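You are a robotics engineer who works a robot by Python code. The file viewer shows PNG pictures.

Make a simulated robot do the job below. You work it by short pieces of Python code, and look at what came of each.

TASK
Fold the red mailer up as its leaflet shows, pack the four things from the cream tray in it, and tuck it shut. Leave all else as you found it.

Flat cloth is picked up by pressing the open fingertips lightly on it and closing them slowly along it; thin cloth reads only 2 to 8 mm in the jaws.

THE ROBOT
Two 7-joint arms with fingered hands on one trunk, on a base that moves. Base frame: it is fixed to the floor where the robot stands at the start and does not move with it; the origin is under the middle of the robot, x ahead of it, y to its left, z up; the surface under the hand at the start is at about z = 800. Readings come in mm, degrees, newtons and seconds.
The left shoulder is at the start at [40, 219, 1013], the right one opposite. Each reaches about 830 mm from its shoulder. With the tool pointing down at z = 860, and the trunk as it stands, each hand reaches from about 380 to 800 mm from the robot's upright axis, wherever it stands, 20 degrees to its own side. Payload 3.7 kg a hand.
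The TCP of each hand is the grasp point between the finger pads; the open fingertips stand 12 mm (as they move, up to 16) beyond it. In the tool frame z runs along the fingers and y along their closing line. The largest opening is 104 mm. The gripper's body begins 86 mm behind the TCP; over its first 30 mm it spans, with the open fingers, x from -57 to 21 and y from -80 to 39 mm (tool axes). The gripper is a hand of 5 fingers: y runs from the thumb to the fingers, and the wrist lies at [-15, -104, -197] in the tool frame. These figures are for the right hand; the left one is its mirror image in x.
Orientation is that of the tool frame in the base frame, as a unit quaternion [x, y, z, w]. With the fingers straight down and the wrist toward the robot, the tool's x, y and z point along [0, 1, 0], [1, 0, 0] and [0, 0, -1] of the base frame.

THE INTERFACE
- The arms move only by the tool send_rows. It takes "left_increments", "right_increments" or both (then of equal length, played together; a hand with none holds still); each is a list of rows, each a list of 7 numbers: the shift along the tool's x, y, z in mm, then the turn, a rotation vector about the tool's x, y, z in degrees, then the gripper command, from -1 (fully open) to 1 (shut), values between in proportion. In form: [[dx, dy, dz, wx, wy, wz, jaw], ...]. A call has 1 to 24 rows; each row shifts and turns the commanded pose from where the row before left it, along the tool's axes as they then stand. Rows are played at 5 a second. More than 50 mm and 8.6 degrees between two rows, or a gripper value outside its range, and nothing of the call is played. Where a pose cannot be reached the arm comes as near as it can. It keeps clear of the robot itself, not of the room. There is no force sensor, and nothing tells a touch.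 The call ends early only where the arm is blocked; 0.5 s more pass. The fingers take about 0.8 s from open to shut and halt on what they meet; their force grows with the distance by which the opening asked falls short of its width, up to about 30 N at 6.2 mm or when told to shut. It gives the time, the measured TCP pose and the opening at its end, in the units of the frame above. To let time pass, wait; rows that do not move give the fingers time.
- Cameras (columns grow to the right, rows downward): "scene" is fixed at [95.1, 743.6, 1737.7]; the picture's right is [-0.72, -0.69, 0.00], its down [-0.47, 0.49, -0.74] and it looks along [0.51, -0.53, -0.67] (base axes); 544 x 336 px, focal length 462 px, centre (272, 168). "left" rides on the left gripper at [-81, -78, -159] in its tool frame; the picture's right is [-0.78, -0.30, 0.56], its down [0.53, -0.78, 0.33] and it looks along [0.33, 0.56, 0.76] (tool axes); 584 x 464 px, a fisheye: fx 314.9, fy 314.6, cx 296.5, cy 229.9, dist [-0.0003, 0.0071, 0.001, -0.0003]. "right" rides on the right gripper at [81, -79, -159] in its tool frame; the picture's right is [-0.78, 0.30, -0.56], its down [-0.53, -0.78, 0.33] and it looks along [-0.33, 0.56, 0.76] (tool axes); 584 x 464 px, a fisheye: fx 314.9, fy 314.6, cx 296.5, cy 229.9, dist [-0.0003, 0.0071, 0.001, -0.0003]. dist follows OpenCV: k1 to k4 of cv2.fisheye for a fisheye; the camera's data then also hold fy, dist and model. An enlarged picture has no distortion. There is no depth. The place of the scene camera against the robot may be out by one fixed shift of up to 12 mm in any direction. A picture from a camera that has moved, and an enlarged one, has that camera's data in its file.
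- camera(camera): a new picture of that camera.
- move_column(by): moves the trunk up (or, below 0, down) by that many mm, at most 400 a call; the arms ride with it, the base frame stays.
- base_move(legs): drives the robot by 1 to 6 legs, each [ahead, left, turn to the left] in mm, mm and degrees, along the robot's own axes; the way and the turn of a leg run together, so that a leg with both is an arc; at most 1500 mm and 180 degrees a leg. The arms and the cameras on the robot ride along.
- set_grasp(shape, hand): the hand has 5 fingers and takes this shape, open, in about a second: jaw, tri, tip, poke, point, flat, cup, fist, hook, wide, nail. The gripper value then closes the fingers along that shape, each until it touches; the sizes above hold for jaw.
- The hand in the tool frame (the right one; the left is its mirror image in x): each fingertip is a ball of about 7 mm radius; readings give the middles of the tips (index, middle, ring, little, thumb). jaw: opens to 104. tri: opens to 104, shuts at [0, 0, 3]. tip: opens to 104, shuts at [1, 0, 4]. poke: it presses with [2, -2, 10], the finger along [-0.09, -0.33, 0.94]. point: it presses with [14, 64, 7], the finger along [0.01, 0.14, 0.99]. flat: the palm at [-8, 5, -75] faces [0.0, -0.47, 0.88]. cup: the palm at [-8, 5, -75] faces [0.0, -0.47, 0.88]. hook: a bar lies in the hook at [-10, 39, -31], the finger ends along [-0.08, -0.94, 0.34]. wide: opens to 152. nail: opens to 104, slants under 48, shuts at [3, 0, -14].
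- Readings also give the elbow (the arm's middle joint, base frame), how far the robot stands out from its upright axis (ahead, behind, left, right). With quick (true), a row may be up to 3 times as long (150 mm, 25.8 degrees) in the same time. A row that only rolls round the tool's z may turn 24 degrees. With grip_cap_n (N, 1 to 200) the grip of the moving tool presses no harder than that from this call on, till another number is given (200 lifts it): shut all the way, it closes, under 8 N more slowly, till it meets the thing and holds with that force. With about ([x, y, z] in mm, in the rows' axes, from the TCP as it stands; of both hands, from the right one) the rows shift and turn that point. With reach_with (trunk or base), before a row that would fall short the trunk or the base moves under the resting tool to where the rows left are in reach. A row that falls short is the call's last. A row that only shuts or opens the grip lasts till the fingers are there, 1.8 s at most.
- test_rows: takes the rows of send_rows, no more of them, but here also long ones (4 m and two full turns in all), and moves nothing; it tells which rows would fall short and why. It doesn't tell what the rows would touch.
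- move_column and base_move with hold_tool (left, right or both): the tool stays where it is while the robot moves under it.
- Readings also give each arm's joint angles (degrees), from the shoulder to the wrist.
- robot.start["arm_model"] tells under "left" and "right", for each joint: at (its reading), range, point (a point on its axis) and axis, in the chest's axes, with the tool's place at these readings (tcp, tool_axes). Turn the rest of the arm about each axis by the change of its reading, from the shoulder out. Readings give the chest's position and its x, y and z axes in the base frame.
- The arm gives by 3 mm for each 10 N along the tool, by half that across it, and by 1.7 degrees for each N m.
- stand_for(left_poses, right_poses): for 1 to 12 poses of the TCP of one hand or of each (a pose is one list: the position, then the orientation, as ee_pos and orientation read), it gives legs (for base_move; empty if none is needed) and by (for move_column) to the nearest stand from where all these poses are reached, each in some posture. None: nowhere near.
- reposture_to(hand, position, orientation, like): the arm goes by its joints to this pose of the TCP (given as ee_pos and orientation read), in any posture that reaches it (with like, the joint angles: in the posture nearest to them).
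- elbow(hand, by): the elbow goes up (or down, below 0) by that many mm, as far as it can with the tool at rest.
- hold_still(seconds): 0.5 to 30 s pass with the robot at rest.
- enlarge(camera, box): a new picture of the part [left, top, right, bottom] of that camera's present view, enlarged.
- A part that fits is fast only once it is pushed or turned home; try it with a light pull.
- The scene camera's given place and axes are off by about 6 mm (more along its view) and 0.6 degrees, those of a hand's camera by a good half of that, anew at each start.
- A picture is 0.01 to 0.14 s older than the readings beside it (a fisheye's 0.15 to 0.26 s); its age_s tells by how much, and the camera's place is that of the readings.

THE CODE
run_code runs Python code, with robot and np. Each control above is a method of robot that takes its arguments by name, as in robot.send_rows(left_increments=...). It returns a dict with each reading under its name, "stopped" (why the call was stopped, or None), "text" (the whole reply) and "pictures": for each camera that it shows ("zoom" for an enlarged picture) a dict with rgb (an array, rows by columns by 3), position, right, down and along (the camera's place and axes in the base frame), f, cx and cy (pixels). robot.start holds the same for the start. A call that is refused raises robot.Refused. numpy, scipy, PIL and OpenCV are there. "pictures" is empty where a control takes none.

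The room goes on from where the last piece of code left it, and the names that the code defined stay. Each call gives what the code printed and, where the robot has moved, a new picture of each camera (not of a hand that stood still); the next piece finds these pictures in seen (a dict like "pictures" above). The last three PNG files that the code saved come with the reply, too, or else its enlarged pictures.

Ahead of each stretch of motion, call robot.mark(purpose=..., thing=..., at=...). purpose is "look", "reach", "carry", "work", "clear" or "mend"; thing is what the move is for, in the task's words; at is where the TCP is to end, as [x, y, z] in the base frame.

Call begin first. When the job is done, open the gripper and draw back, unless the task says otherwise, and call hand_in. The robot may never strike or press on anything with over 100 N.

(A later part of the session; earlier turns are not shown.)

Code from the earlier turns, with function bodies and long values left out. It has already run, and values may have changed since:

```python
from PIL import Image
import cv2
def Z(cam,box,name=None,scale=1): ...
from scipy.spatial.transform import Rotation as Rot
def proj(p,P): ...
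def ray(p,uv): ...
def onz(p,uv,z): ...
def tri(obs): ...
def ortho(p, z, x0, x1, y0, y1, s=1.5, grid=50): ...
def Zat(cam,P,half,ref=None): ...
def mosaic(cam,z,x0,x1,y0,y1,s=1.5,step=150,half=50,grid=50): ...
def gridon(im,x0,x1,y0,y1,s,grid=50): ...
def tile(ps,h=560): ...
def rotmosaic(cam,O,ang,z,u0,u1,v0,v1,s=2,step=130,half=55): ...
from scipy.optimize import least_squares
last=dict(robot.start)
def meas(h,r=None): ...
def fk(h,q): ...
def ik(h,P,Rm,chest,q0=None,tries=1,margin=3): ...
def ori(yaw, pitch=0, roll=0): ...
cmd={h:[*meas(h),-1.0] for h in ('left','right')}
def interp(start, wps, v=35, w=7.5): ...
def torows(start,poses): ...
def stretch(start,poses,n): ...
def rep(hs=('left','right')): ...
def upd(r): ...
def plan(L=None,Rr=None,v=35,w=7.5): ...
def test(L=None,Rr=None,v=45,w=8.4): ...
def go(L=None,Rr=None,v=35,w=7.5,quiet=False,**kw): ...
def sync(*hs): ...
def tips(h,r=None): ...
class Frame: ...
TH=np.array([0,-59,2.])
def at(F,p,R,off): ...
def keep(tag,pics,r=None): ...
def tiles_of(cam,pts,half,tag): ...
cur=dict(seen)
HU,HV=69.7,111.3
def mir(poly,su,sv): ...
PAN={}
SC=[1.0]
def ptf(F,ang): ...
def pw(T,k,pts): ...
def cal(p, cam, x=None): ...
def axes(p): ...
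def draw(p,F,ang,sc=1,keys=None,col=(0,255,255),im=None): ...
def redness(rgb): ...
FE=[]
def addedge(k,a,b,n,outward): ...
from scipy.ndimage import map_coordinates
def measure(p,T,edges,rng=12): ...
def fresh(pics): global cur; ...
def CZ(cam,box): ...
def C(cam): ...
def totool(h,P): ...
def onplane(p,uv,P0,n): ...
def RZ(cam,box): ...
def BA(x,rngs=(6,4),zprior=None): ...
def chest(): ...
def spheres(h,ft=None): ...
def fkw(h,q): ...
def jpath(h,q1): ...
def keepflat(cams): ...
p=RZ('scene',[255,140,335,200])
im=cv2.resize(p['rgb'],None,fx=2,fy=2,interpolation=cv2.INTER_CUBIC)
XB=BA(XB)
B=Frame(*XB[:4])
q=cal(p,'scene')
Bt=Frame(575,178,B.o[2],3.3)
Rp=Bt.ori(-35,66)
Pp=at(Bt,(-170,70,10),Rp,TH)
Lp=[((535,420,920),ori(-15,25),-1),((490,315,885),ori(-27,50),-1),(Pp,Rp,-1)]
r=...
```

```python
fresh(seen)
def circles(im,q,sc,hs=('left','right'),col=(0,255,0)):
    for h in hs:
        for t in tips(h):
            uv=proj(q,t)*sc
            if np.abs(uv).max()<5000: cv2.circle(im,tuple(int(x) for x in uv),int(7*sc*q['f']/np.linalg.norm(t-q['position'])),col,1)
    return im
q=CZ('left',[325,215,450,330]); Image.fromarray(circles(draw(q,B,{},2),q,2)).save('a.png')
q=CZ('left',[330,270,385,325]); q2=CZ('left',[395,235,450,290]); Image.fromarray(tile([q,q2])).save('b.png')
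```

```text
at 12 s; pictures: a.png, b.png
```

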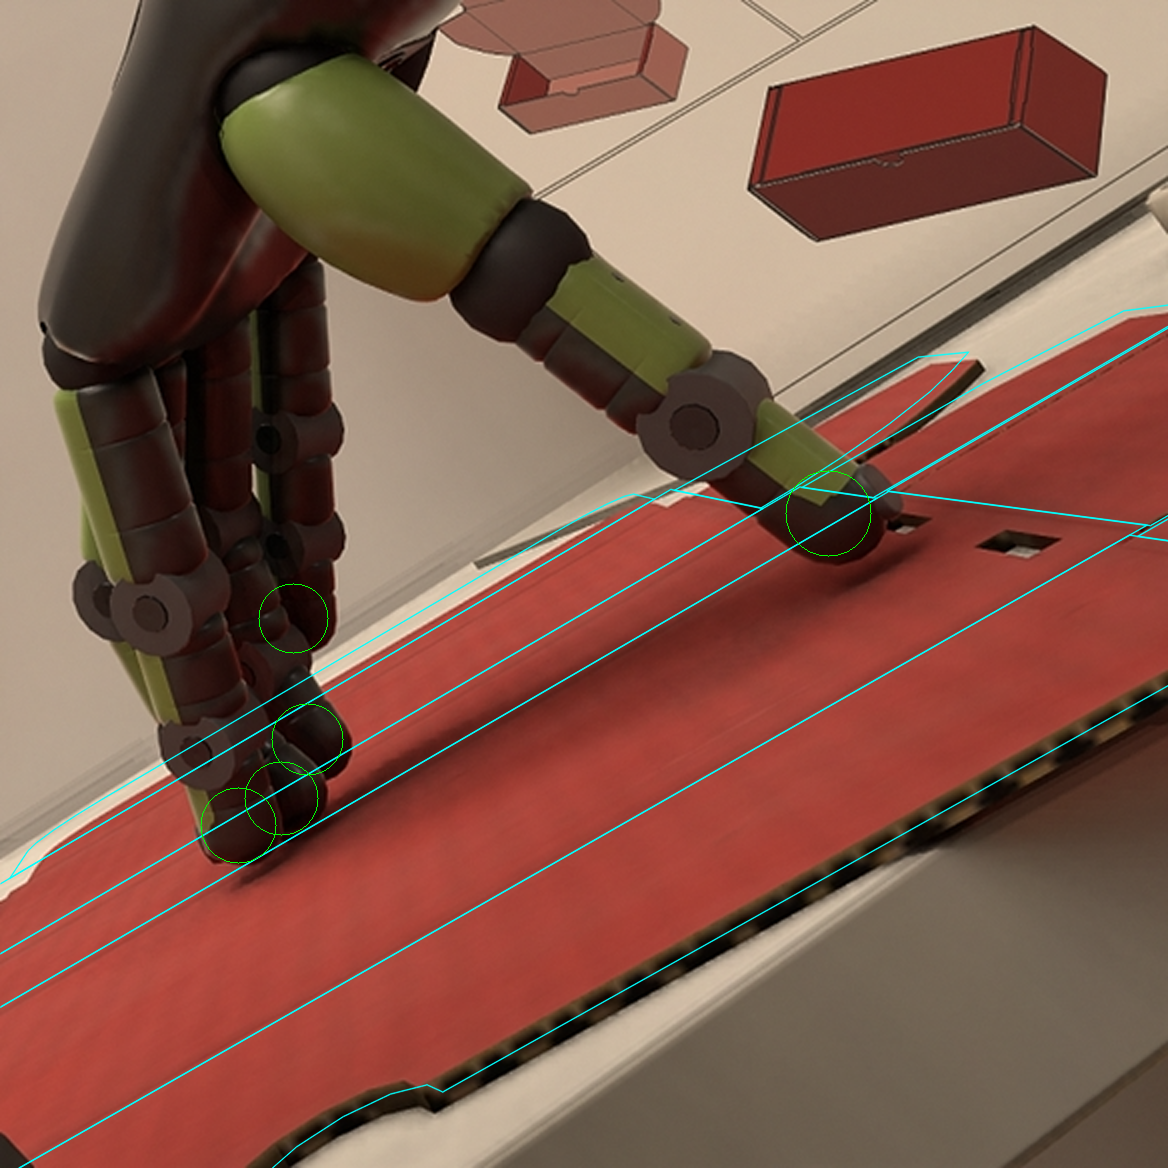

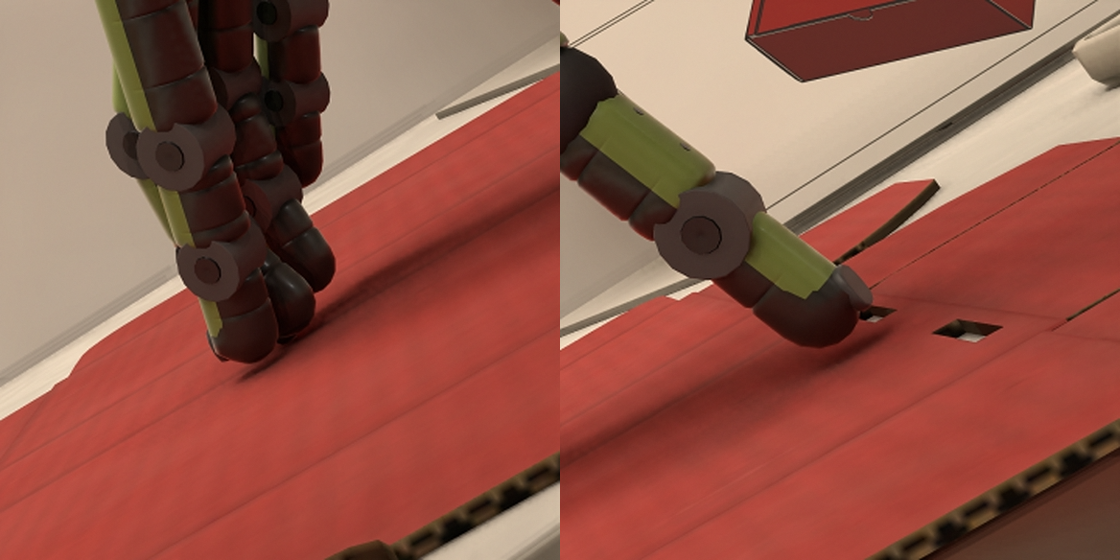

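```python
sync('left')
robot.mark(purpose='carry',thing='red mailer',at=list(map(float,Bt.w((32,-40,5)))))
go(Rr=[(B.w((32,-40,5)),B.ori(60,0.7),-1,2),(None,None,None,1),(Bt.w((32,-40,5)),Bt.ori(60,0.7),-1,8)])
print(np.array(last['right_fingertips'])); print(Bt.b(tips('right')))
```

```text
right tcp [611.  138.9 813.2] err [ 1.8 -1.   5.1] rot [ 0.5 -0.8 -0.3] w 97.8 q [ 51  20 -50  84  59 -68 -15] elb [ 372 -169  944]
[[  6.2  57.8   3.3]
 [-11.   56.8   4.2]
 [-27.5  58.9  -0.1]
 [-42.6  57.1 -19.2]
 [  1.3 -58.8   2.4]]
[[ 57.5  12.    8.3]
 [ 71.9   2.5   7.5]
 [ 87.1  -4.1  12. ]
 [ 98.9 -13.6  31.2]
 [  3.  -91.2   6.2]]
at 15 s; pictures: scene, right
```

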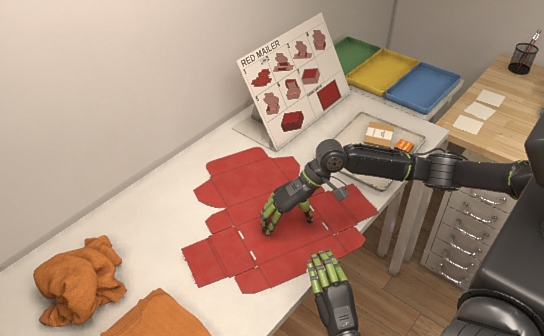

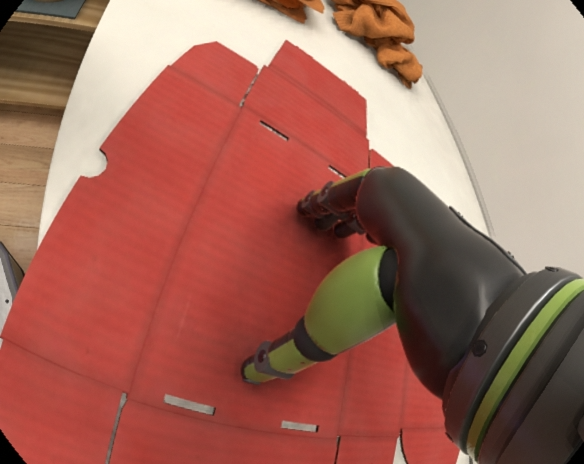

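```python
fresh(seen); fresh(robot.camera(camera='left')['pictures'])
def fitflat(F,cams=('scene','right'),edges=FE,ang={}):
    PS=[]
    for c in cams:
        for P in [F.w((u,v,0)) for u,v in [(0,200),(0,-200),(-90,100),(-90,-100),(110,130),(110,-130),(260,110),(260,-110)]]:
            uv=proj(cur[c],P); H,W=cur[c]['rgb'].shape[:2]
            if 15<uv[0]<W-15 and 15<uv[1]<H-15:
                p=Zat(c,P,55 if c=='scene' else 80); p['A0']=axes(cur[c]); PS.append((c,cal(p,c)))
    for c in cams:
        y=np.r_[F.o[:2],F.yaw]
        for rng in (10,5):
            T=ptf(Frame(y[0],y[1],F.o[2],y[2]),ang); OB=[(p,measure(p,T,edges,rng)) for cc,p in PS if cc==c]
            def res(y):
                T=ptf(Frame(y[0],y[1],F.o[2],y[2]),ang)
                return np.array([(proj(p,pw(T,k,a))-q)@nn*s for p,ob in OB for k,a,q,nn,s in ob])
            s=least_squares(res,y,loss='soft_l1'); y=s.x
        print(c,np.round(y,2),len(s.fun),s.fun.std().round(2))
    return y
print(B.o,B.yaw); fitflat(B)
q=CZ('left',[300,215,450,350]); Image.fromarray(circles(cv2.resize(q['rgb'],None,fx=2,fy=2),q,2)).save('a.png')
```

```text
[615.4 152.2 803.1] -20.00702101429136
scene [615.2 152.4 -20. ] 154 0.22
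right [615.9 154.6 -19.9] 65 0.61
at 15 s; pictures: a.png
```

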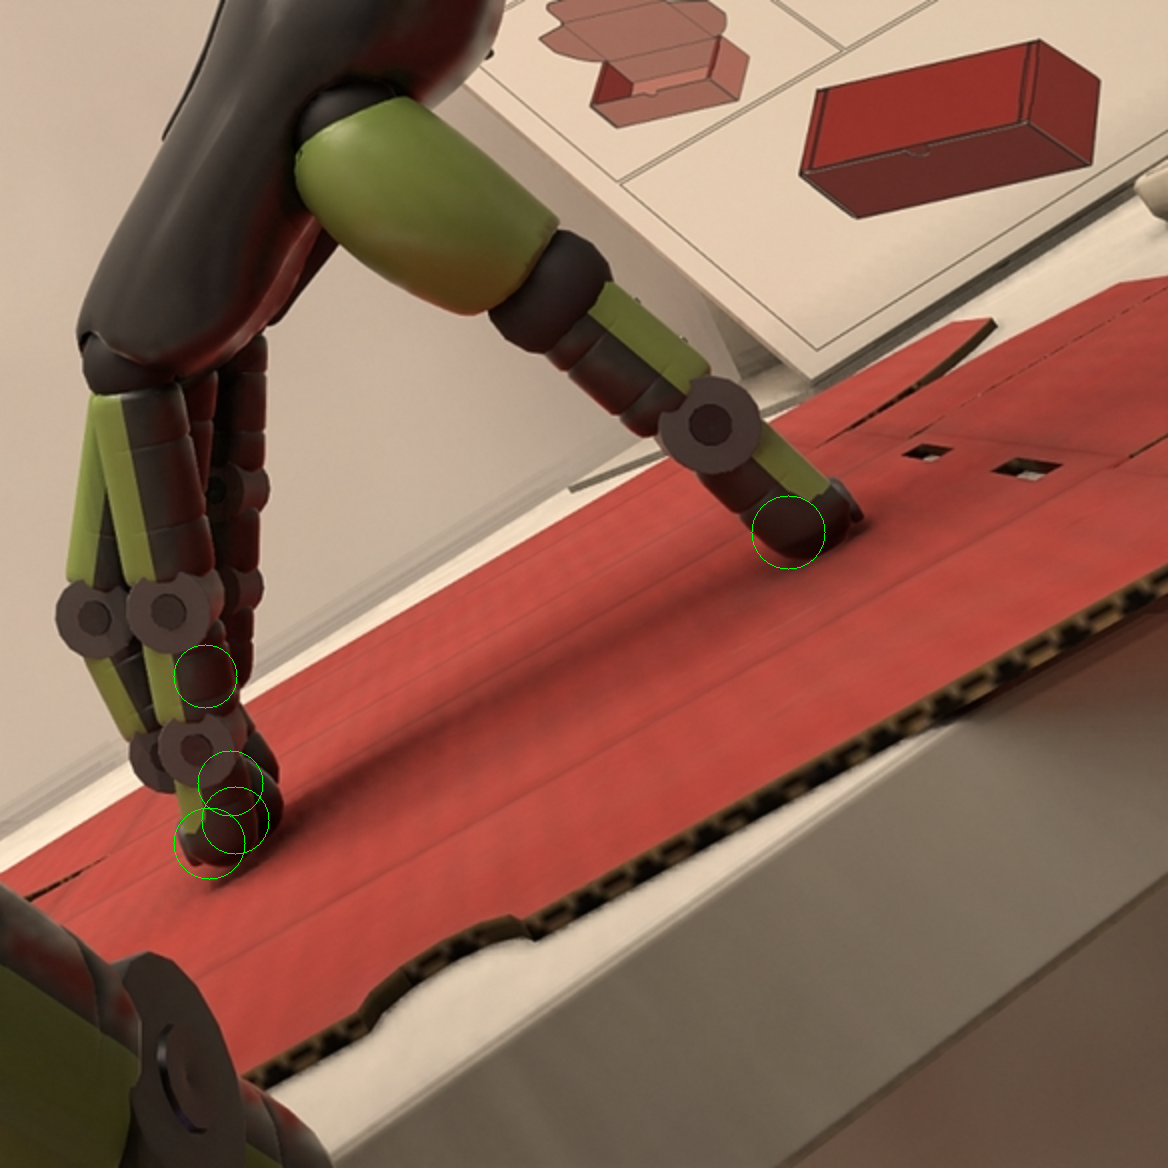

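```python
from matplotlib.path import Path
```

```text
Traceback (most recent call last):
  File "code27", line 2, in <module>
    from matplotlib.path import Path
ModuleNotFoundError: No module named 'matplotlib'
at 15 s; pictures: none, as the robot has not moved
```

```python
OPEN=np.array([[6,59,3],[-11,59,4],[-28,60,0],[-43,57,-19],[0,-60,2.]]); SHUT=np.array([[6,7,4],[-11,7,4],[-27,8,0],[-42,10,-12],[0,-8,3.]])
def jawtips(h,j):
    t=(j+1)/2; ft=OPEN*(1-t)+SHUT*t
    if h=='left': ft=ft*[-1,1,1]
    return ft
FT={'left':None,'right':None}
def hs(h,pose):
    S,r,nm=spheres(h,FT[h](pose[2]) if FT[h] else jawtips(h,pose[2])); return pose[0]+pose[1].apply(S),r,nm
def polydist(P,poly):
    poly=np.array(poly,float)*SC[0]; a=poly; b=np.roll(poly,-1,0); ab=b-a
    t=np.clip(((P[:,None,:2]-a)*ab).sum(-1)/np.maximum((ab*ab).sum(-1),1e-9),0,1); d=np.linalg.norm(P[:,None,:2]-(a+t[...,None]*ab),axis=-1).min(1)
    ins=np.array([cv2.pointPolygonTest(poly.astype(np.float32),(float(p[0]),float(p[1])),False)>=0 for p in P]); d[ins]=0
    return np.hypot(d,np.maximum(np.abs(P[:,2]+1.25)-1.25,0))
TZ=800.0
def tedge(y): return 469-(y-100)*0.058
def clear(h,pose,F,ang,other=None,lim=6,skip=()):
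    W,r,nm=hs(h,pose); T=ptf(F,ang); out=[]
    for k in PAN:
        if k in skip: continue
        d=polydist((W-T[k][1])@T[k][0],PAN[k][3])-r; i=np.argmin(d)
        if d[i]<lim: out.append(f'{k}/{nm[i]}{i}:{d[i]:.0f}')
    d=np.hypot(np.maximum(tedge(W[:,1])-W[:,0],0),np.maximum(W[:,2]-TZ,0))-r; i=np.argmin(d)
    if d[i]<lim: out.append(f'table/{nm[i]}{i}:{d[i]:.0f}')
    if other is not None:
        o='left' if h=='right' else 'right'; W2,r2,n2=hs(o,other); D=np.linalg.norm(W[:,None]-W2[None],axis=-1)-r[:,None]-r2[None]; i,j=np.unravel_index(np.argmin(D),D.shape)
        if D[i,j]<30: out.append(f'HAND {nm[i]}-{n2[j]}:{D[i,j]:.0f}')
    return ' '.join(out)
q=CZ('right',[0,90,200,400]); Image.fromarray(gridon(ortho(q,801,420,520,20,260,s=4,grid=0),420,520,20,260,4,20)).save('a.png')
q=CZ('scene',[290,230,370,290]); Image.fromarray(gridon(ortho(q,801,420,520,20,260,s=4,grid=0),420,520,20,260,4,20)).save('b.png')
hu=HU*SC[0]
def fw(th,r,v,d=11):
    t=np.radians(th); return (-hu-r*np.cos(t)-d*np.sin(t),v,r*np.sin(t)-d*np.cos(t))
jw=0.1; TO=jawtips('left',jw)[4]
path=[(0,(-165,-95,-16),(-30,70)),(0,(-133,-104,-16),(-30,70)),(18,(-133,-104,12),(-30,70)),(35,fw(35,54,-85),(-30,68)),(55,fw(55,54,-60),(-28,64)),(75,fw(75,54,-40),(-25,60)),(90,fw(90,54,-25),(-22,56)),(103,fw(103,54,-20),(-20,52)),(125,fw(125,54,-20),(-20,45))]
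Lp=[]
for th,p,o in path:
    R=B.ori(*o); pose=(at(B,p,R,TO),R,jw); Lp.append(pose); print(th,np.round(p),clear('left',pose,B,{'F':th},cmd['right']),'|',clear('right',cmd['right'],B,{'F':th},skip=['floor','B']))
r=test(L=Lp)
```

```text
0 [-165  -95  -16]  | table/thumb40:-3
0 [-133 -104  -16] F/thumb41:5 eFR/thumb40:6 | table/thumb40:-3
18 [-133 -104   12] F/thumb40:-2 eFR/thumb40:-1 | table/thumb40:-3
35 [-119.  -85.   22.] F/thumb40:1 HAND middle-camera:24 | table/thumb40:-3
55 [-109.  -60.   38.] F/thumb40:0 HAND middle-camera:15 | table/thumb40:-3
75 [-93. -40.  49.] F/thumb40:0 HAND index-camera:14 | table/thumb40:-3
90 [-80. -25.  54.] F/thumb40:0 HAND ring-palm:12 | table/thumb40:-3
103 [-67. -20.  55.] F/thumb40:1 HAND middle-palm:-3 | table/thumb40:-3
125 [-47. -20.  51.] F/thumb40:1 HAND middle-palm:-25 | table/thumb40:-3
every row is in reach
left fingertips at the last pose, as now bent (base frame): [[610.0, 101.0, 916.0], [622.0, 113.0, 916.0], [631.0, 128.0, 920.0], [629.0, 149.0, 931.0], [551.0, 159.0, 833.0]]
at 15 s; pictures: scene, a.png, b.png
```

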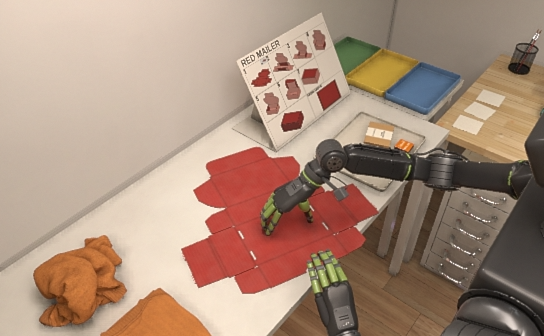

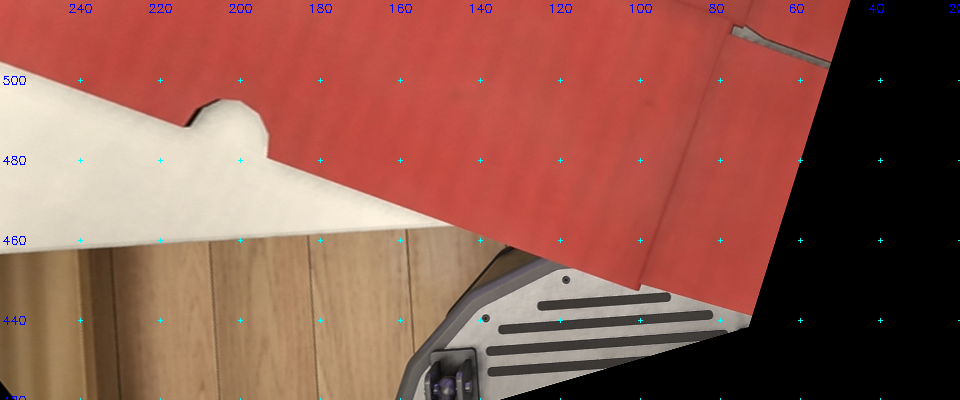

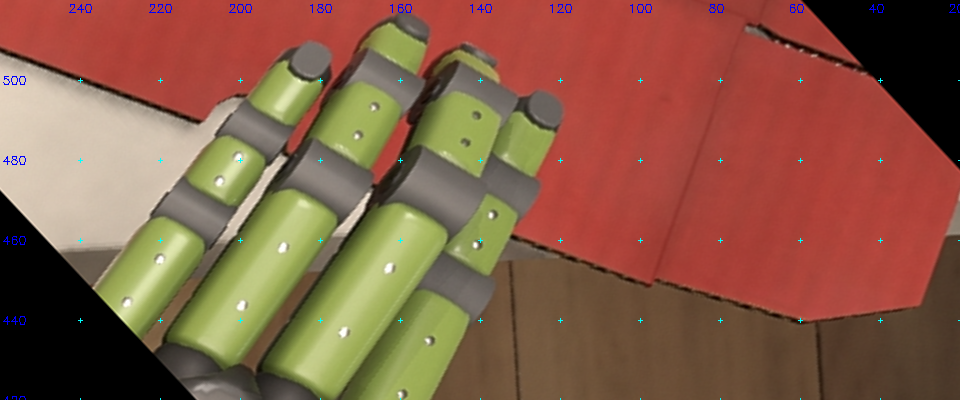

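```python
def tedge(y): return 467-(y-100)*0.063
path=[(0,(-168,-92,-16),(-30,70)),(0,(-135,-106,-16),(-30,70)),(18,(-135,-106,12),(-30,70)),(35,fw(35,54,-85),(-28,72)),(55,fw(55,54,-55),(-24,74)),(75,fw(75,54,-25),(-20,76)),(90,fw(90,54,0),(-18,76)),(103,fw(103,54,25),(-16,76)),(125,fw(125,54,40),(-15,72))]
Lp=[]
for th,p,o in path:
    R=B.ori(*o); pose=(at(B,p,R,TO),R,jw); Lp.append(pose); print(th,np.round(p),clear('left',pose,B,{'F':th},cmd['right']))
r=test(L=Lp)
robot.mark(purpose='reach',thing='front wall of the red mailer',at=list(map(float,Lp[1][0])))
go(L=[Lp[0],Lp[1]+(2,)])
print(B.b(tips('left')), np.array(last['left_fingertips']),TO)
```

```text
0 [-168  -92  -16] 
0 [-135 -106  -16] F/thumb41:5 eFR/thumb40:6
18 [-135 -106   12] F/thumb40:-1 eFR/thumb40:-1
35 [-119.  -85.   22.] F/thumb40:0 HAND middle-camera:28
55 [-109.  -55.   38.] F/thumb40:0 HAND index-camera:28
75 [-93. -25.  49.] F/thumb40:0
90 [-80.   0.  54.] F/thumb40:0
103 [-67.  25.  55.] F/thumb40:1
125 [-47.  40.  51.] F/thumb40:0 HAND index-palm:17
every row is in reach
left fingertips at the last pose, as now bent (base frame): [[605.0, 182.0, 938.0], [616.0, 195.0, 939.0], [623.0, 211.0, 941.0], [616.0, 234.0, 944.0], [579.0, 208.0, 827.0]]
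left tcp [458.6  91.  815.4] err [ 0.9 -1.4 -2.1] rot [-0.3 -0.4 -0.1] w 43.9 q [  2  23 -45 101  -4  24  22] elb [106 459 827]
[[-118.3 -123.1   38.9]
 [-108.6 -108.7   40.8]
 [-104.3  -92.5   42. ]
 [-104.8  -73.8   47. ]
 [-132.8 -109.   -15.9]] [[ -6.2  29.4   3.4]
 [ 11.1  31.6   3.9]
 [ 27.3  31.2  -0.7]
 [ 43.2  32.6 -11.5]
 [ -1.4 -28.8   3.2]] [ -0.  -31.4   2.5]
at 17 s; pictures: scene, right, left
```

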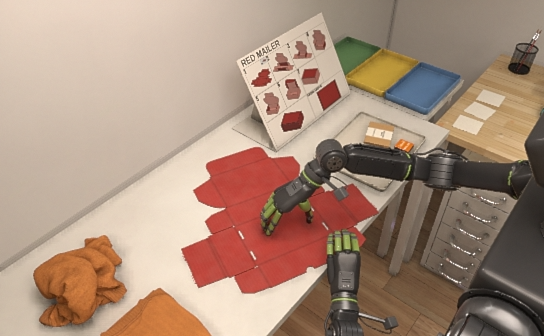

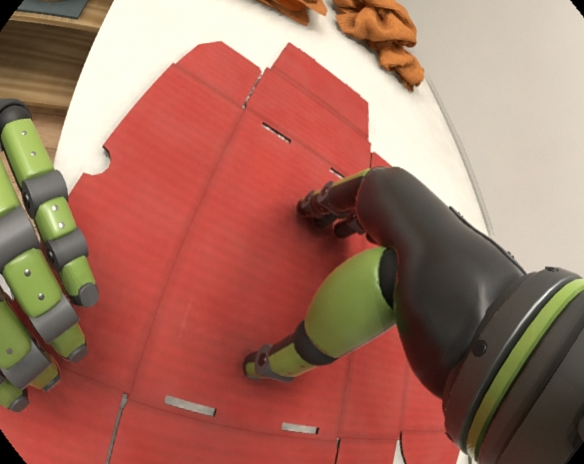

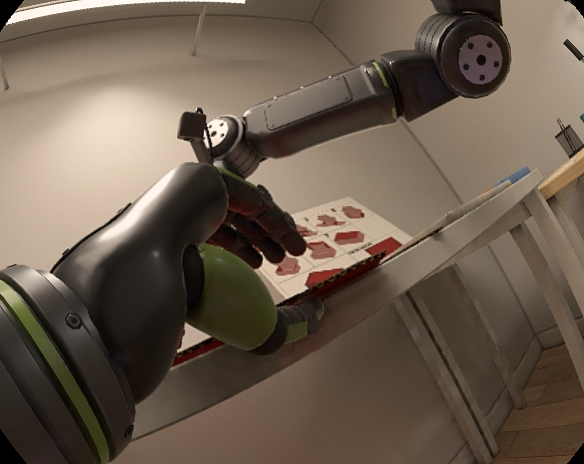

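```python
print(np.array(last['right_fingertips'])); rep(['right'])
robot.mark(purpose='work',thing='front wall of the red mailer',at=list(map(float,Lp[7][0])))
go(L=[Lp[2]+(2,),Lp[3]+(2,),Lp[4]+(2,),Lp[5]+(2,),Lp[6]+(2,),Lp[7]+(2,)])
print(B.b(tips('left'))); rep(['right'])
```

```text
[[  6.2  57.8   3.3]
 [-10.7  59.2   3.6]
 [-27.5  58.9  -0.1]
 [-42.6  57.1 -19.2]
 [  0.1 -55.7   1.6]]
right tcp [610.4 138.  813.3] err [ 1.2 -1.9  5.2] rot [ 0.5 -0.5 -0.3] w 95.4 q [ 51  20 -50  84  59 -68 -15] elb [ 372 -169  944]
left tcp [563.6 191.7 889.5] err [-1.1 -4.   0.3] rot [-0.4 -0.  -0.3] w 43.3 q [  7  23 -30 101   2  20  23] elb [136 463 832]
[[-53.9   9.9 114.6]
 [-48.2  27.1 116.1]
 [-48.1  43.9 116.7]
 [-53.3  62.  120.6]
 [-64.5  21.4  59.8]]
right tcp [611.1 139.8 812.6] err [ 1.9 -0.1  4.5] rot [ 0.4 -0.5 -0. ] w 95.6 q [ 51  20 -50  83  60 -68 -16] elb [ 372 -167  944]
at 20 s; pictures: scene, left
```

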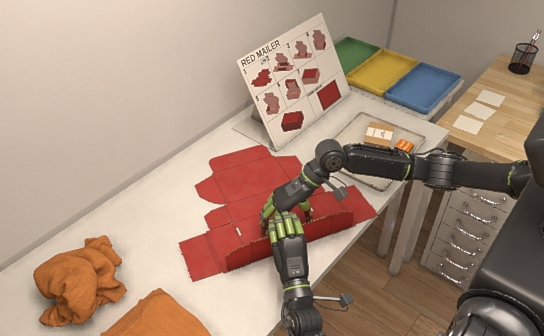

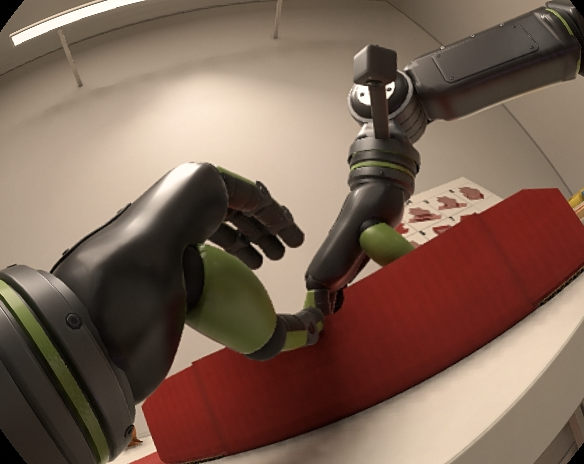

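```python
def grab(*cams):
    for c in cams: fresh(robot.camera(camera=c)['pictures'])
def free_edges():
    E=[]
    for k,(par,hp,ax,poly) in PAN.items():
        P=np.array(poly,float); n=len(P); area=np.sum(P[:,0]*np.roll(P[:,1],-1)-P[:,1]*np.roll(P[:,0],-1))
        for i in range(n):
            a,b=P[i],P[(i+1)%n]; L=np.linalg.norm(b-a)
            if L<10: continue
            t=(b-a)/L; o=np.array([t[1],-t[0]])*np.sign(area)
            for s in np.linspace(0,1,int(L/10)+2)[1:-1]: E.append((k,a+(b-a)*s,o))
    return E
ALLE=free_edges()
def measure2(p,T,edges,rng):
    if 'red' not in p or p['red'] is None: p['red']=redness(p['rgb'])
    red=p['red']; H,W=red.shape; out=[]
    for k,a,o in edges:
        P=pw(T,k,[a,a-o*3,a+np.array([-o[1],o[0]])]); uv=proj(p,P); s=np.linalg.norm(P[0]-p['position'])/p['f']
        tg=uv[2]-uv[0]; nt=np.linalg.norm(tg)
        if nt*s<0.25: continue
        nn=np.array([tg[1],-tg[0]])/nt
        if (uv[1]-uv[0])@nn>0: nn=-nn
        if abs((uv[1]-uv[0])@nn)*s<0.3: continue
        ts=np.linspace(-rng,rng,81)/s; L=uv[0]+ts[:,None]*nn
        if L.min()<2 or L[:,0].max()>W-2 or L[:,1].max()>H-2: continue
        val=map_coordinates(red,[L[:,1]-0.5,L[:,0]-0.5],order=1)
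        if val[:4].min()<0.55 or val[-4:].max()>0.4: continue
        if map_coordinates(p['rgb'][...,1],[L[-1:,1],L[-1:,0]],order=0)[0]<110: continue
        th=0.5*(np.median(val[:4])+0.12); i=np.argmax(val<th)
        if i==0: continue
        t=(val[i-1]-th)/(val[i-1]-val[i]); out.append((k,a,L[i-1]+(L[i]-L[i-1])*t,nn,s))
    return out
def fit(pics,F,ang,free,rngs=(12,6,3),pose=True,keys=None):
    y=np.r_[F.o[:2],F.yaw,[ang.get(k,0) for k in free]].astype(float); y0=y.copy()
    E=[e for e in ALLE if keys is None or e[0] in keys]
    def un(y): 
        a=dict(ang); a.update({k:float(v) for k,v in zip(free,y[3:])}); return Frame(y[0],y[1],F.o[2],y[2]),a
    for rng in rngs:
        T=ptf(*un(y)); OB=[]
        for p in pics:
            ob=measure2(p,T,E,rng)
            for k in set(o[0] for o in ob):
                oo=[o for o in ob if o[0]==k]; OB.append((p,k)+tuple(np.array([o[i] for o in oo]) for i in(1,2,3,4)))
        def res(y):
            T=ptf(*un(y)); return np.concatenate([((proj(p,pw(T,k,a))-q)*nn).sum(1)*s for p,k,a,q,nn,s in OB]+[(y-y0)[:3]*(0.02 if pose else 100),(y-y0)[3:]*0.02])
        s=least_squares(res,y,loss='cauchy',f_scale=max(1,rng/4)); y=s.x
    F2,a2=un(y); cnt={k:sum(len(o[2]) for o in OB if o[1]==k) for k in PAN}
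    print('pose',np.round(y[:3],1),{k:(round(a2[k],1),cnt[k]) for k in free},'n',len(s.fun),'med',np.median(abs(s.fun)).round(2))
    return F2,a2
def SZ(F,half=115,p=(60,0,30)):
    uv=proj(cur['scene'],F.w(p)); return CZ('scene',[int(uv[0]-half),int(uv[1]-half*0.62),int(uv[0]+half),int(uv[1]+half*0.62)])
def show(p,F,ang,name,sc=2,keys=None,tips_=True):
    im=draw(p,F,ang,sc,keys)
    if tips_: circles(im,p,sc)
    Image.fromarray(im).save(name)
fresh(seen); grab('right')
A={'F':103}
ps=SZ(B,130)
B,A=fit([ps,C('right'),C('left')],B,A,['F'],rngs=(20,12,6,3))
show(ps,B,A,'a.png'); show(C('right'),B,A,'b.png'); show(C('left'),B,A,'c.png')
```

```text
pose [622.6 153.1 -23.1] {'F': (93.0, 42)} n 257 med 0.42
at 22 s; pictures: a.png, b.png, c.png
```

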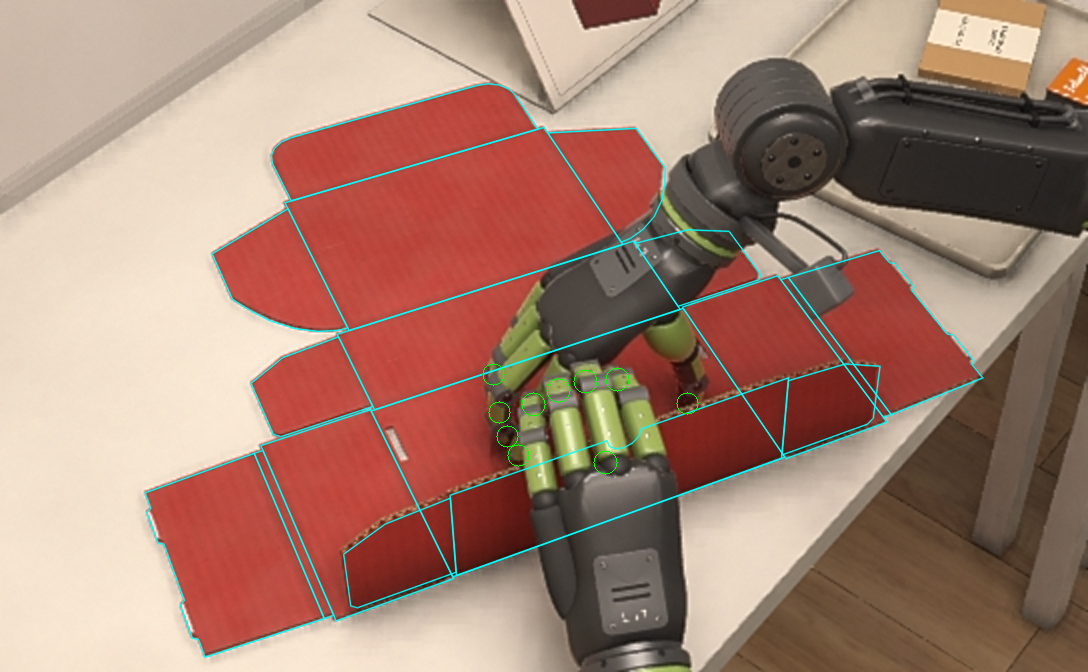

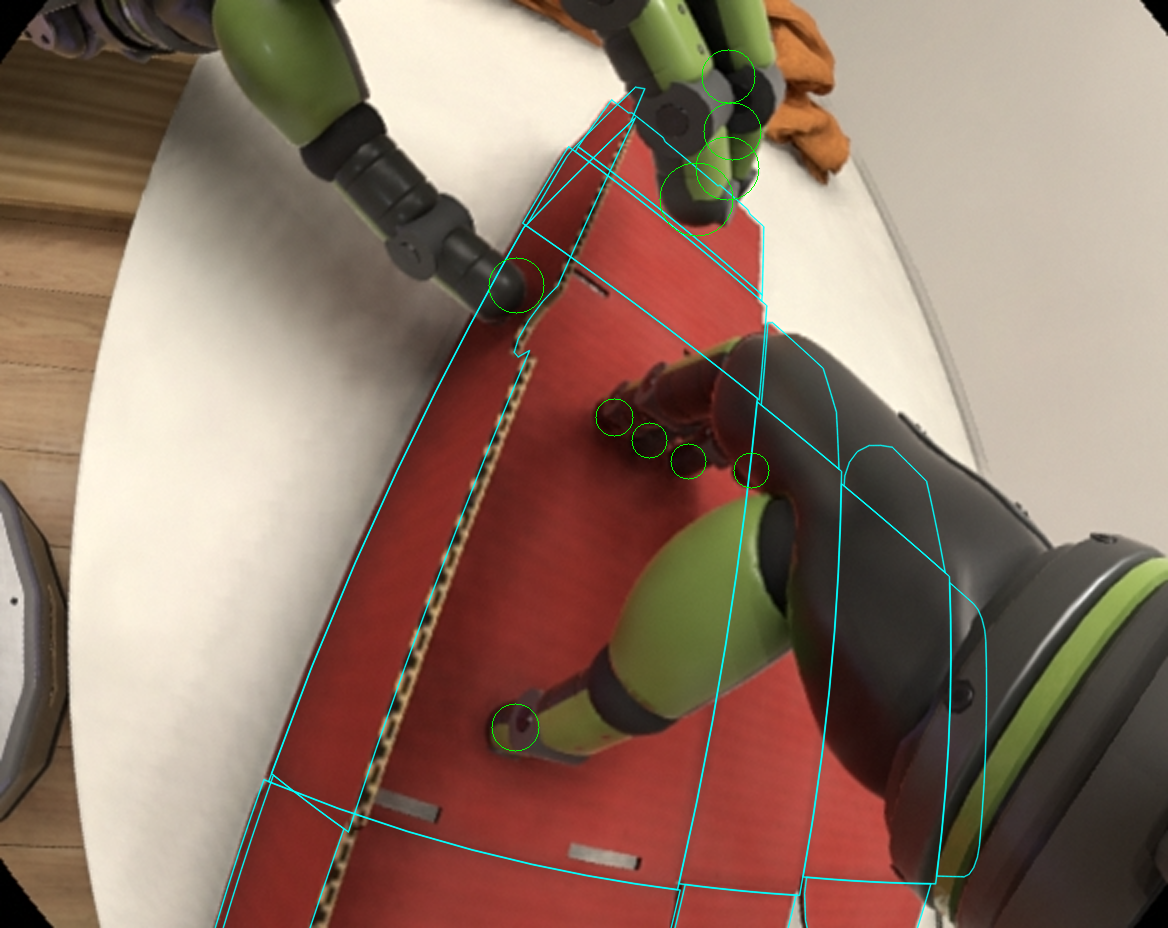

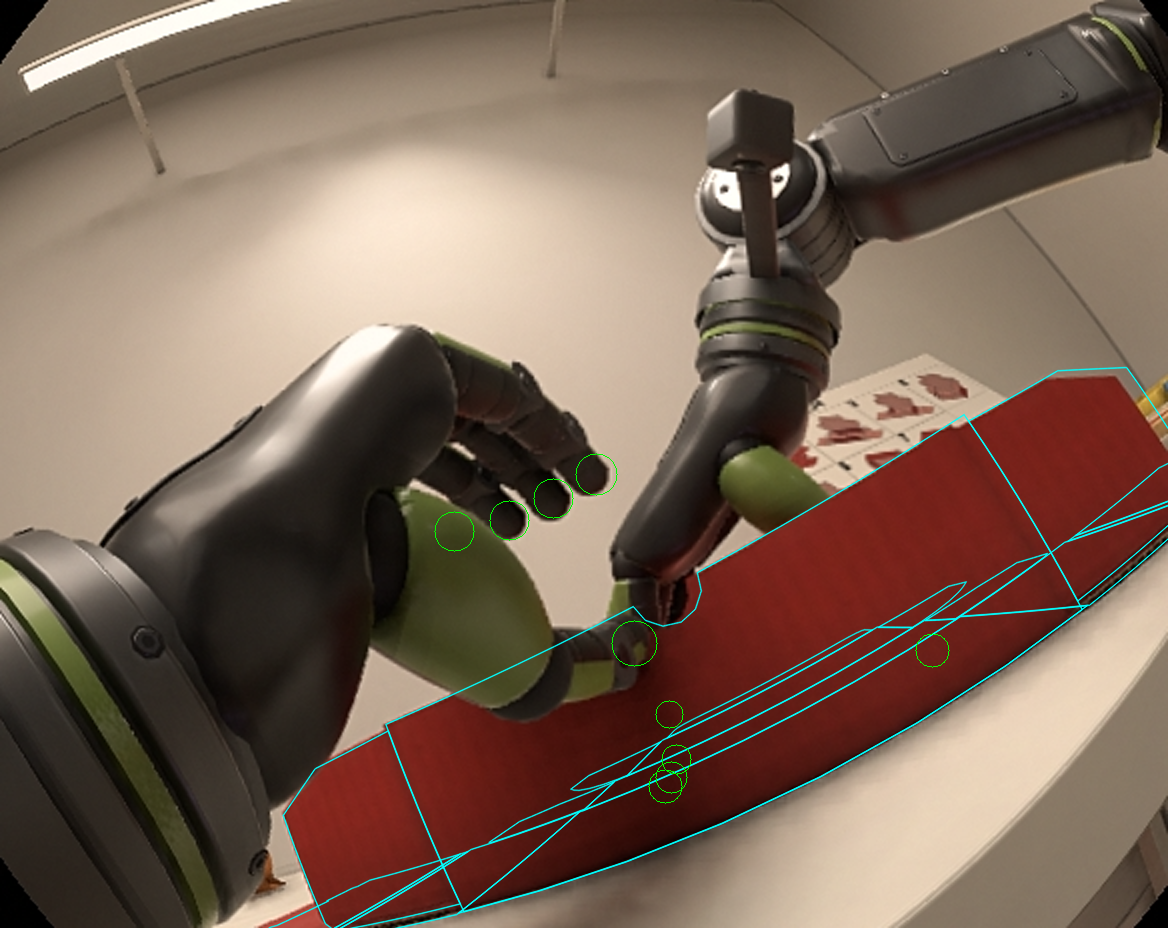

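```python
R=cmd['left'][1]
robot.mark(purpose='work',thing='front wall of the red mailer',at=list(map(float,at(B,fw(52,52,30),R,TO))))
go(L=[(at(B,fw(75,54,28),R,TO),R,jw,2),(at(B,fw(52,52,30),R,TO),R,jw,2)])
grab('scene','right','left')
ps=SZ(B,130)
for a0 in (55,75):
    B2,A2=fit([ps,C('right'),C('left')],B,{'F':a0},['F'],rngs=(20,12,6,3))
show(ps,B2,A2,'a.png'); show(C('right'),B2,A2,'b.png'); print(B2.b(tips('right')))
```

```text
left tcp [539.5 220.8 867.7] err [ 1.8  0.2 -0.7] rot [-0.4 -0.1 -0.2] w 47.0 q [  1  26 -27 102   0  26  26] elb [105 480 835]
pose [623.2 152.6 -23. ] {'F': (52.8, 23)} n 172 med 0.3
pose [623.2 152.6 -23. ] {'F': (52.8, 23)} n 172 med 0.3
[[ -8.8  40.6   7.9]
 [  8.1  40.8   7.7]
 [ 24.8  39.3  11.5]
 [ 39.7  36.1  30.6]
 [-11.6 -73.8   7.3]]
at 24 s; pictures: scene, left, a.png, b.png
```

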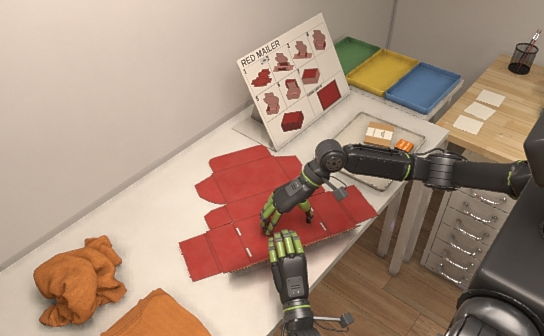

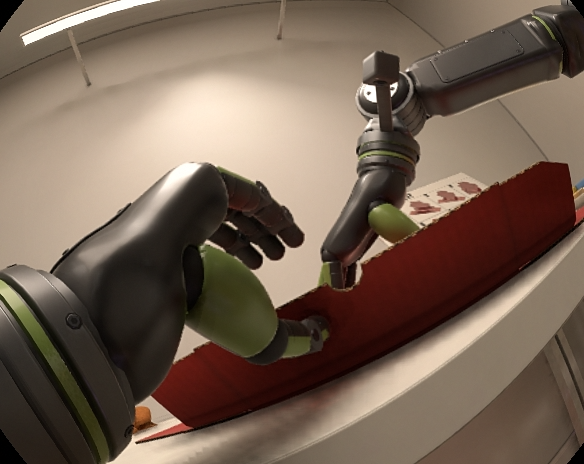

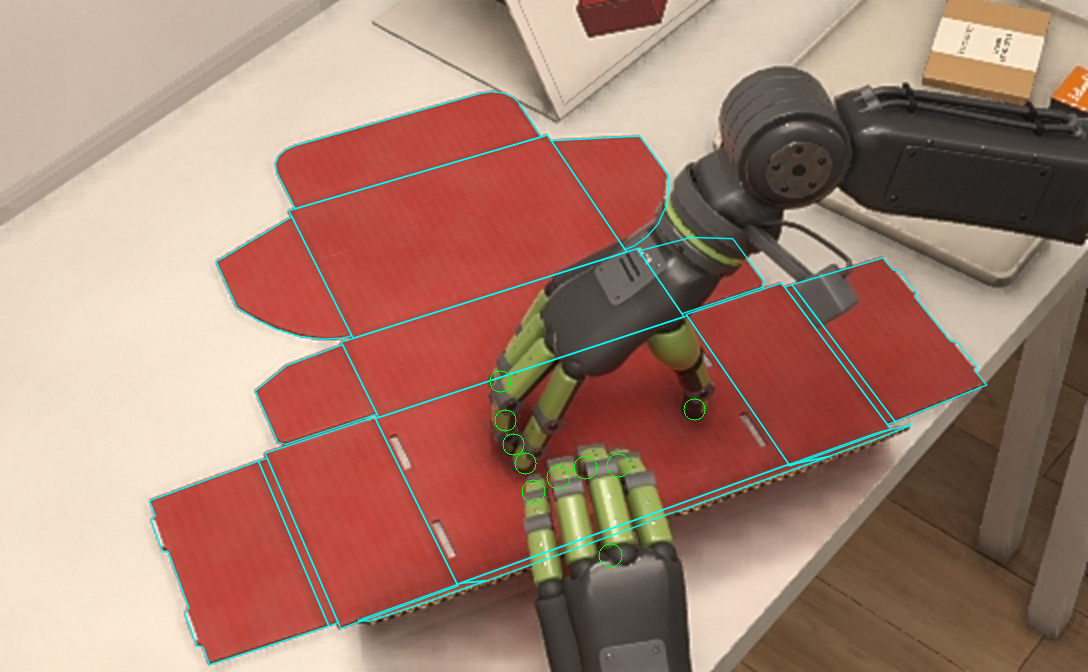

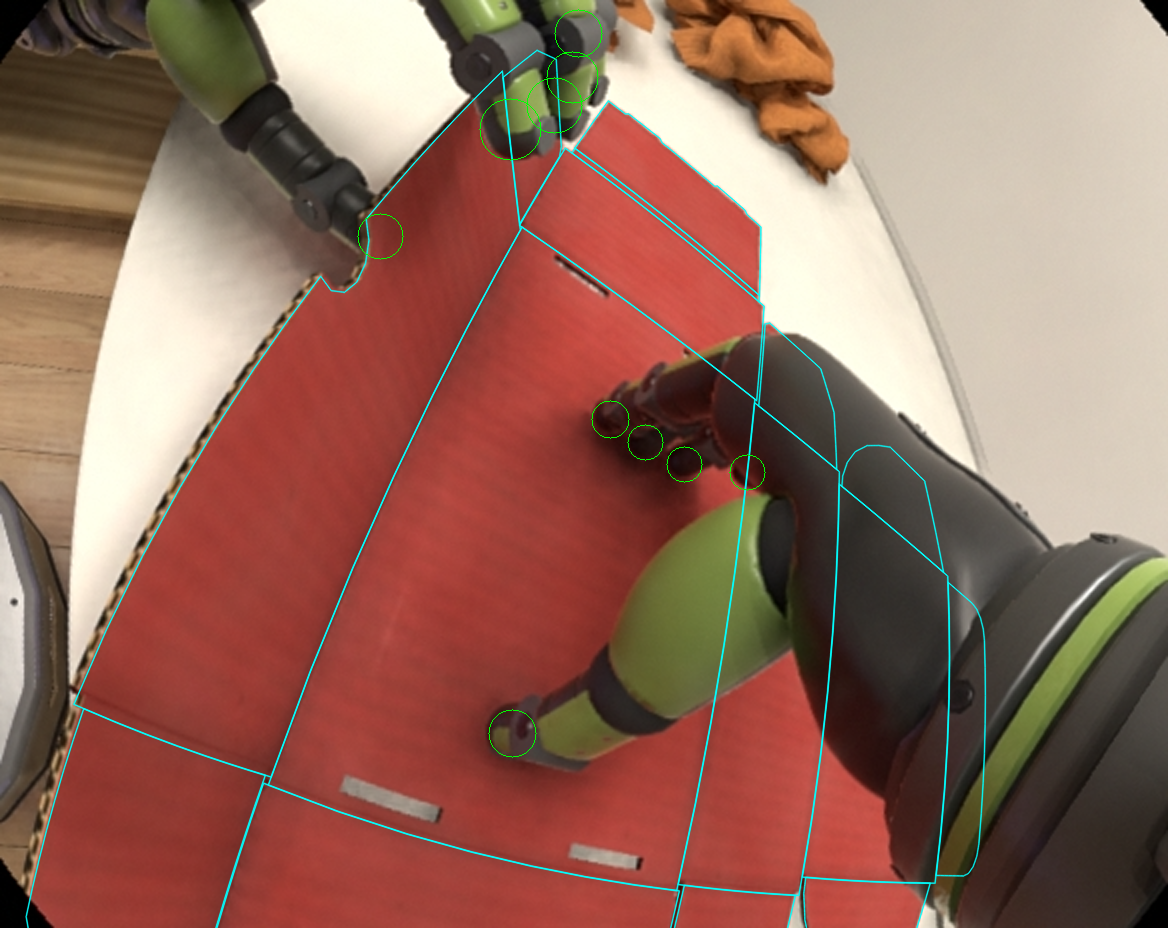

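```python
B=B2
R=B.ori(-16,66)
print(clear('left',(at(B,fw(22,60,30),R,TO),R,jw),B,{'F':22},cmd['right']))
go(L=[(at(B,fw(22,60,30),R,TO),R,jw,3)])
grab('scene','right','left')
ps=SZ(B,130)
for a0 in (25,45):
    B2,A2=fit([ps,C('right'),C('left')],B,{'F':a0},['F'],rngs=(20,12,6,3))
show(C('right'),B2,A2,'b.png')
```

```text
F/thumb40:0
left tcp [527.3 222.9 844.3] err [ 2.7 -0.9 -0.8] rot [-0.1 -0.3 -0. ] w 46.6 q [  2  34 -31 106   0  17  30] elb [104 513 852]
pose [623.2 152.4 -23. ] {'F': (50.7, 17)} n 164 med 0.38
pose [623.2 152.4 -23. ] {'F': (50.7, 17)} n 164 med 0.38
at 28 s; pictures: scene, left, b.png
```

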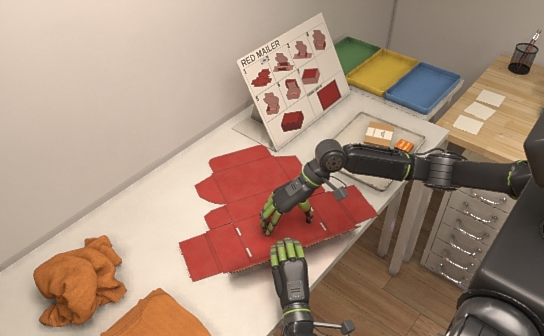

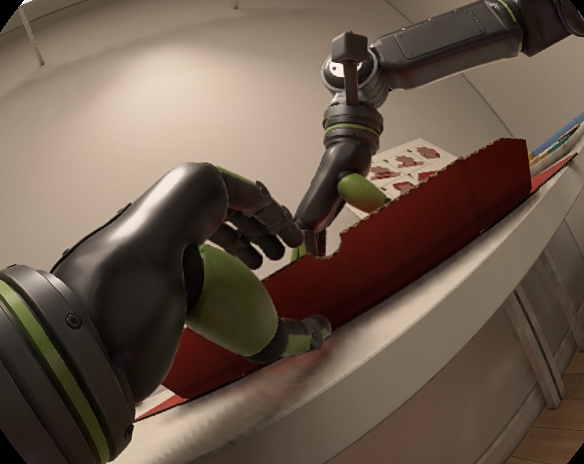

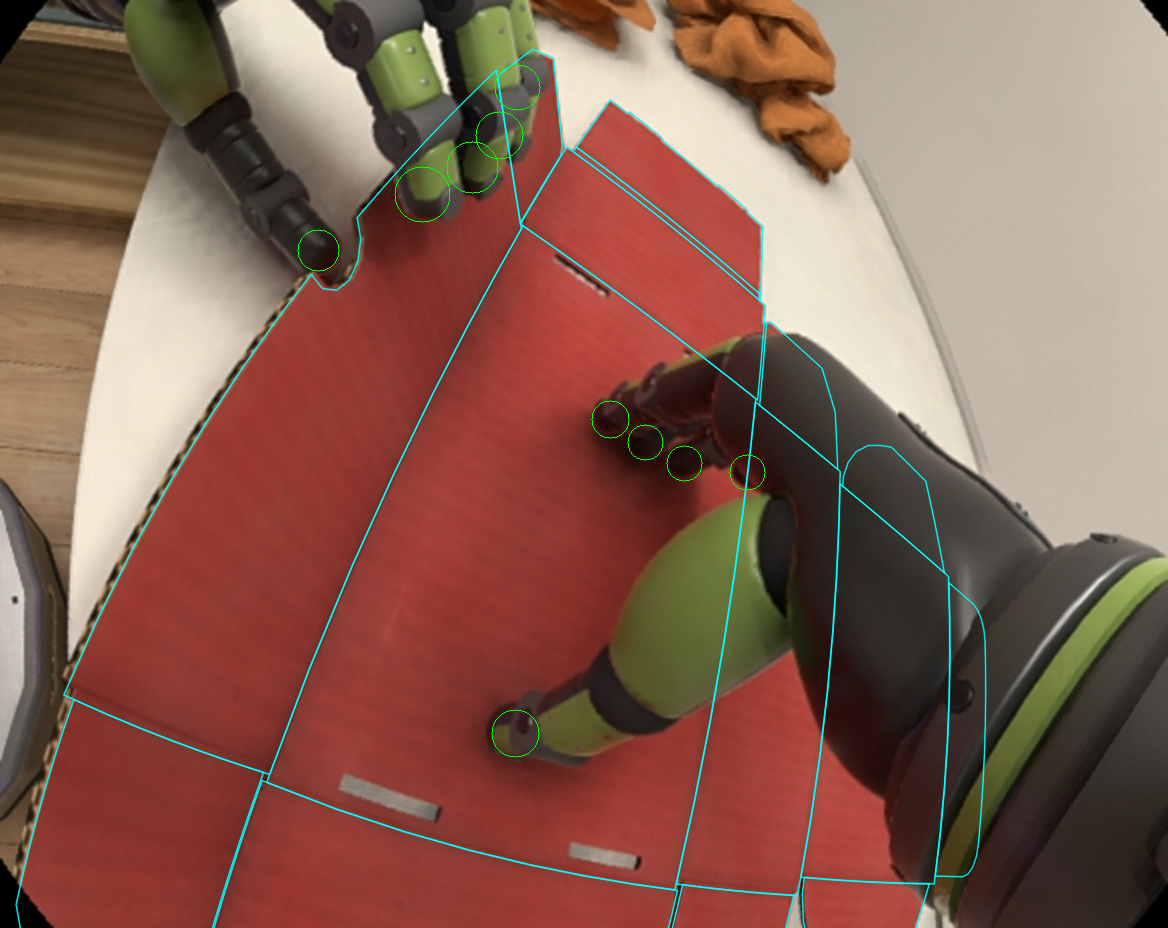

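```python
B=B2; A=A2
def soft(*hs_,k=0.6):
    for h in hs_:
        p,R=meas(h); cmd[h][0]=cmd[h][0]+k*(p-cmd[h][0]); cmd[h][1]=Rot.from_rotvec(k*(R*cmd[h][1].inv()).as_rotvec())*cmd[h][1]
soft('left')
Rh=B.ori(86,-0.6); p0=B.b(cmd['right'][0])
path=[(50,fw(48,54,30),(-16,70)),(75,fw(75,54,25),(-16,74)),(95,fw(95,54,20),(-16,72)),(115,fw(115,54,20),(-16,66)),(135,fw(135,54,20),(-16,56))]
Lp=[]; hp=(B.w((42,-12,1.5)),Rh,-1)
for th,p,o in path:
    R=B.ori(*o); pose=(at(B,p,R,TO),R,jw,2); Lp.append(pose); print(th,np.round(p),clear('left',pose,B,{'F':th},hp),'|',clear('right',hp,B,{'F':th},skip=['floor','B']))
robot.mark(purpose='reach',thing='floor of the red mailer',at=list(map(float,hp[0])))
go(Rr=[(B.w(p0+[5,0,16]),None,-1,1),(B.w((40,-12,20)),Rh,-1,2),(hp[0],Rh,-1,2)])
print(B.b(tips('right')))
robot.mark(purpose='work',thing='front wall of the red mailer',at=list(map(float,Lp[-1][0])))
go(L=Lp)
grab('scene','right','left'); ps=SZ(B,130)
B2,A2=fit([ps,C('right'),C('left')],B,{'F':135},['F'],rngs=(12,6,3))
show(C('right'),B2,A2,'b.png'); show(ps,B2,A2,'a.png'); rep()
```

```text
50 [-113.   30.   33.] F/thumb40:2 | table/middle10:-7
75 [-93.  25.  49.] F/thumb40:1 | table/middle10:-7
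95 [-75.  20.  55.] F/thumb40:0 | table/middle10:-7
115 [-56.  20.  54.] F/thumb40:0 | table/middle10:-7
135 [-38.  20.  46.] F/thumb40:0 HAND middle-palm:20 | table/middle10:-7
right tcp [657.2 127.6 813.3] err [0.  2.6 8.7] rot [ 1.4 -1.1 -0.1] w 101.9 q [ 56  17 -49  69  63 -67 -25] elb [ 391 -150  963]
[[ 39.   48.6   8. ]
 [ 55.5  48.4   8.1]
 [ 72.6  47.2  11.6]
 [ 87.4  44.   30.8]
 [ 36.6 -69.3   8.8]]
left tcp [607.1 174.7 878.7] err [-0.5 -1.4  2.2] rot [ 0.  -0.3 -0.2] w 44.4 q [ 27  32 -47 102   4  -4  37] elb [217 514 880]
pose [626.3 150.6 -21.7] {'F': (125.8, 48)} n 287 med 0.36
left tcp [607.1 174.7 878.7] err [-0.5 -1.4  2.2] rot [ 0.  -0.3 -0.2] w 44.4 q [ 27  32 -47 102   4  -4  37] elb [217 514 880]
right tcp [658.7 126.3 813.1] err [1.5 1.3 8.5] rot [ 1.5 -1.3 -0.2] w 96.1 q [ 56  17 -49  70  63 -67 -25] elb [ 390 -153  961]
at 32 s; pictures: scene, right, left, b.png, a.png
```

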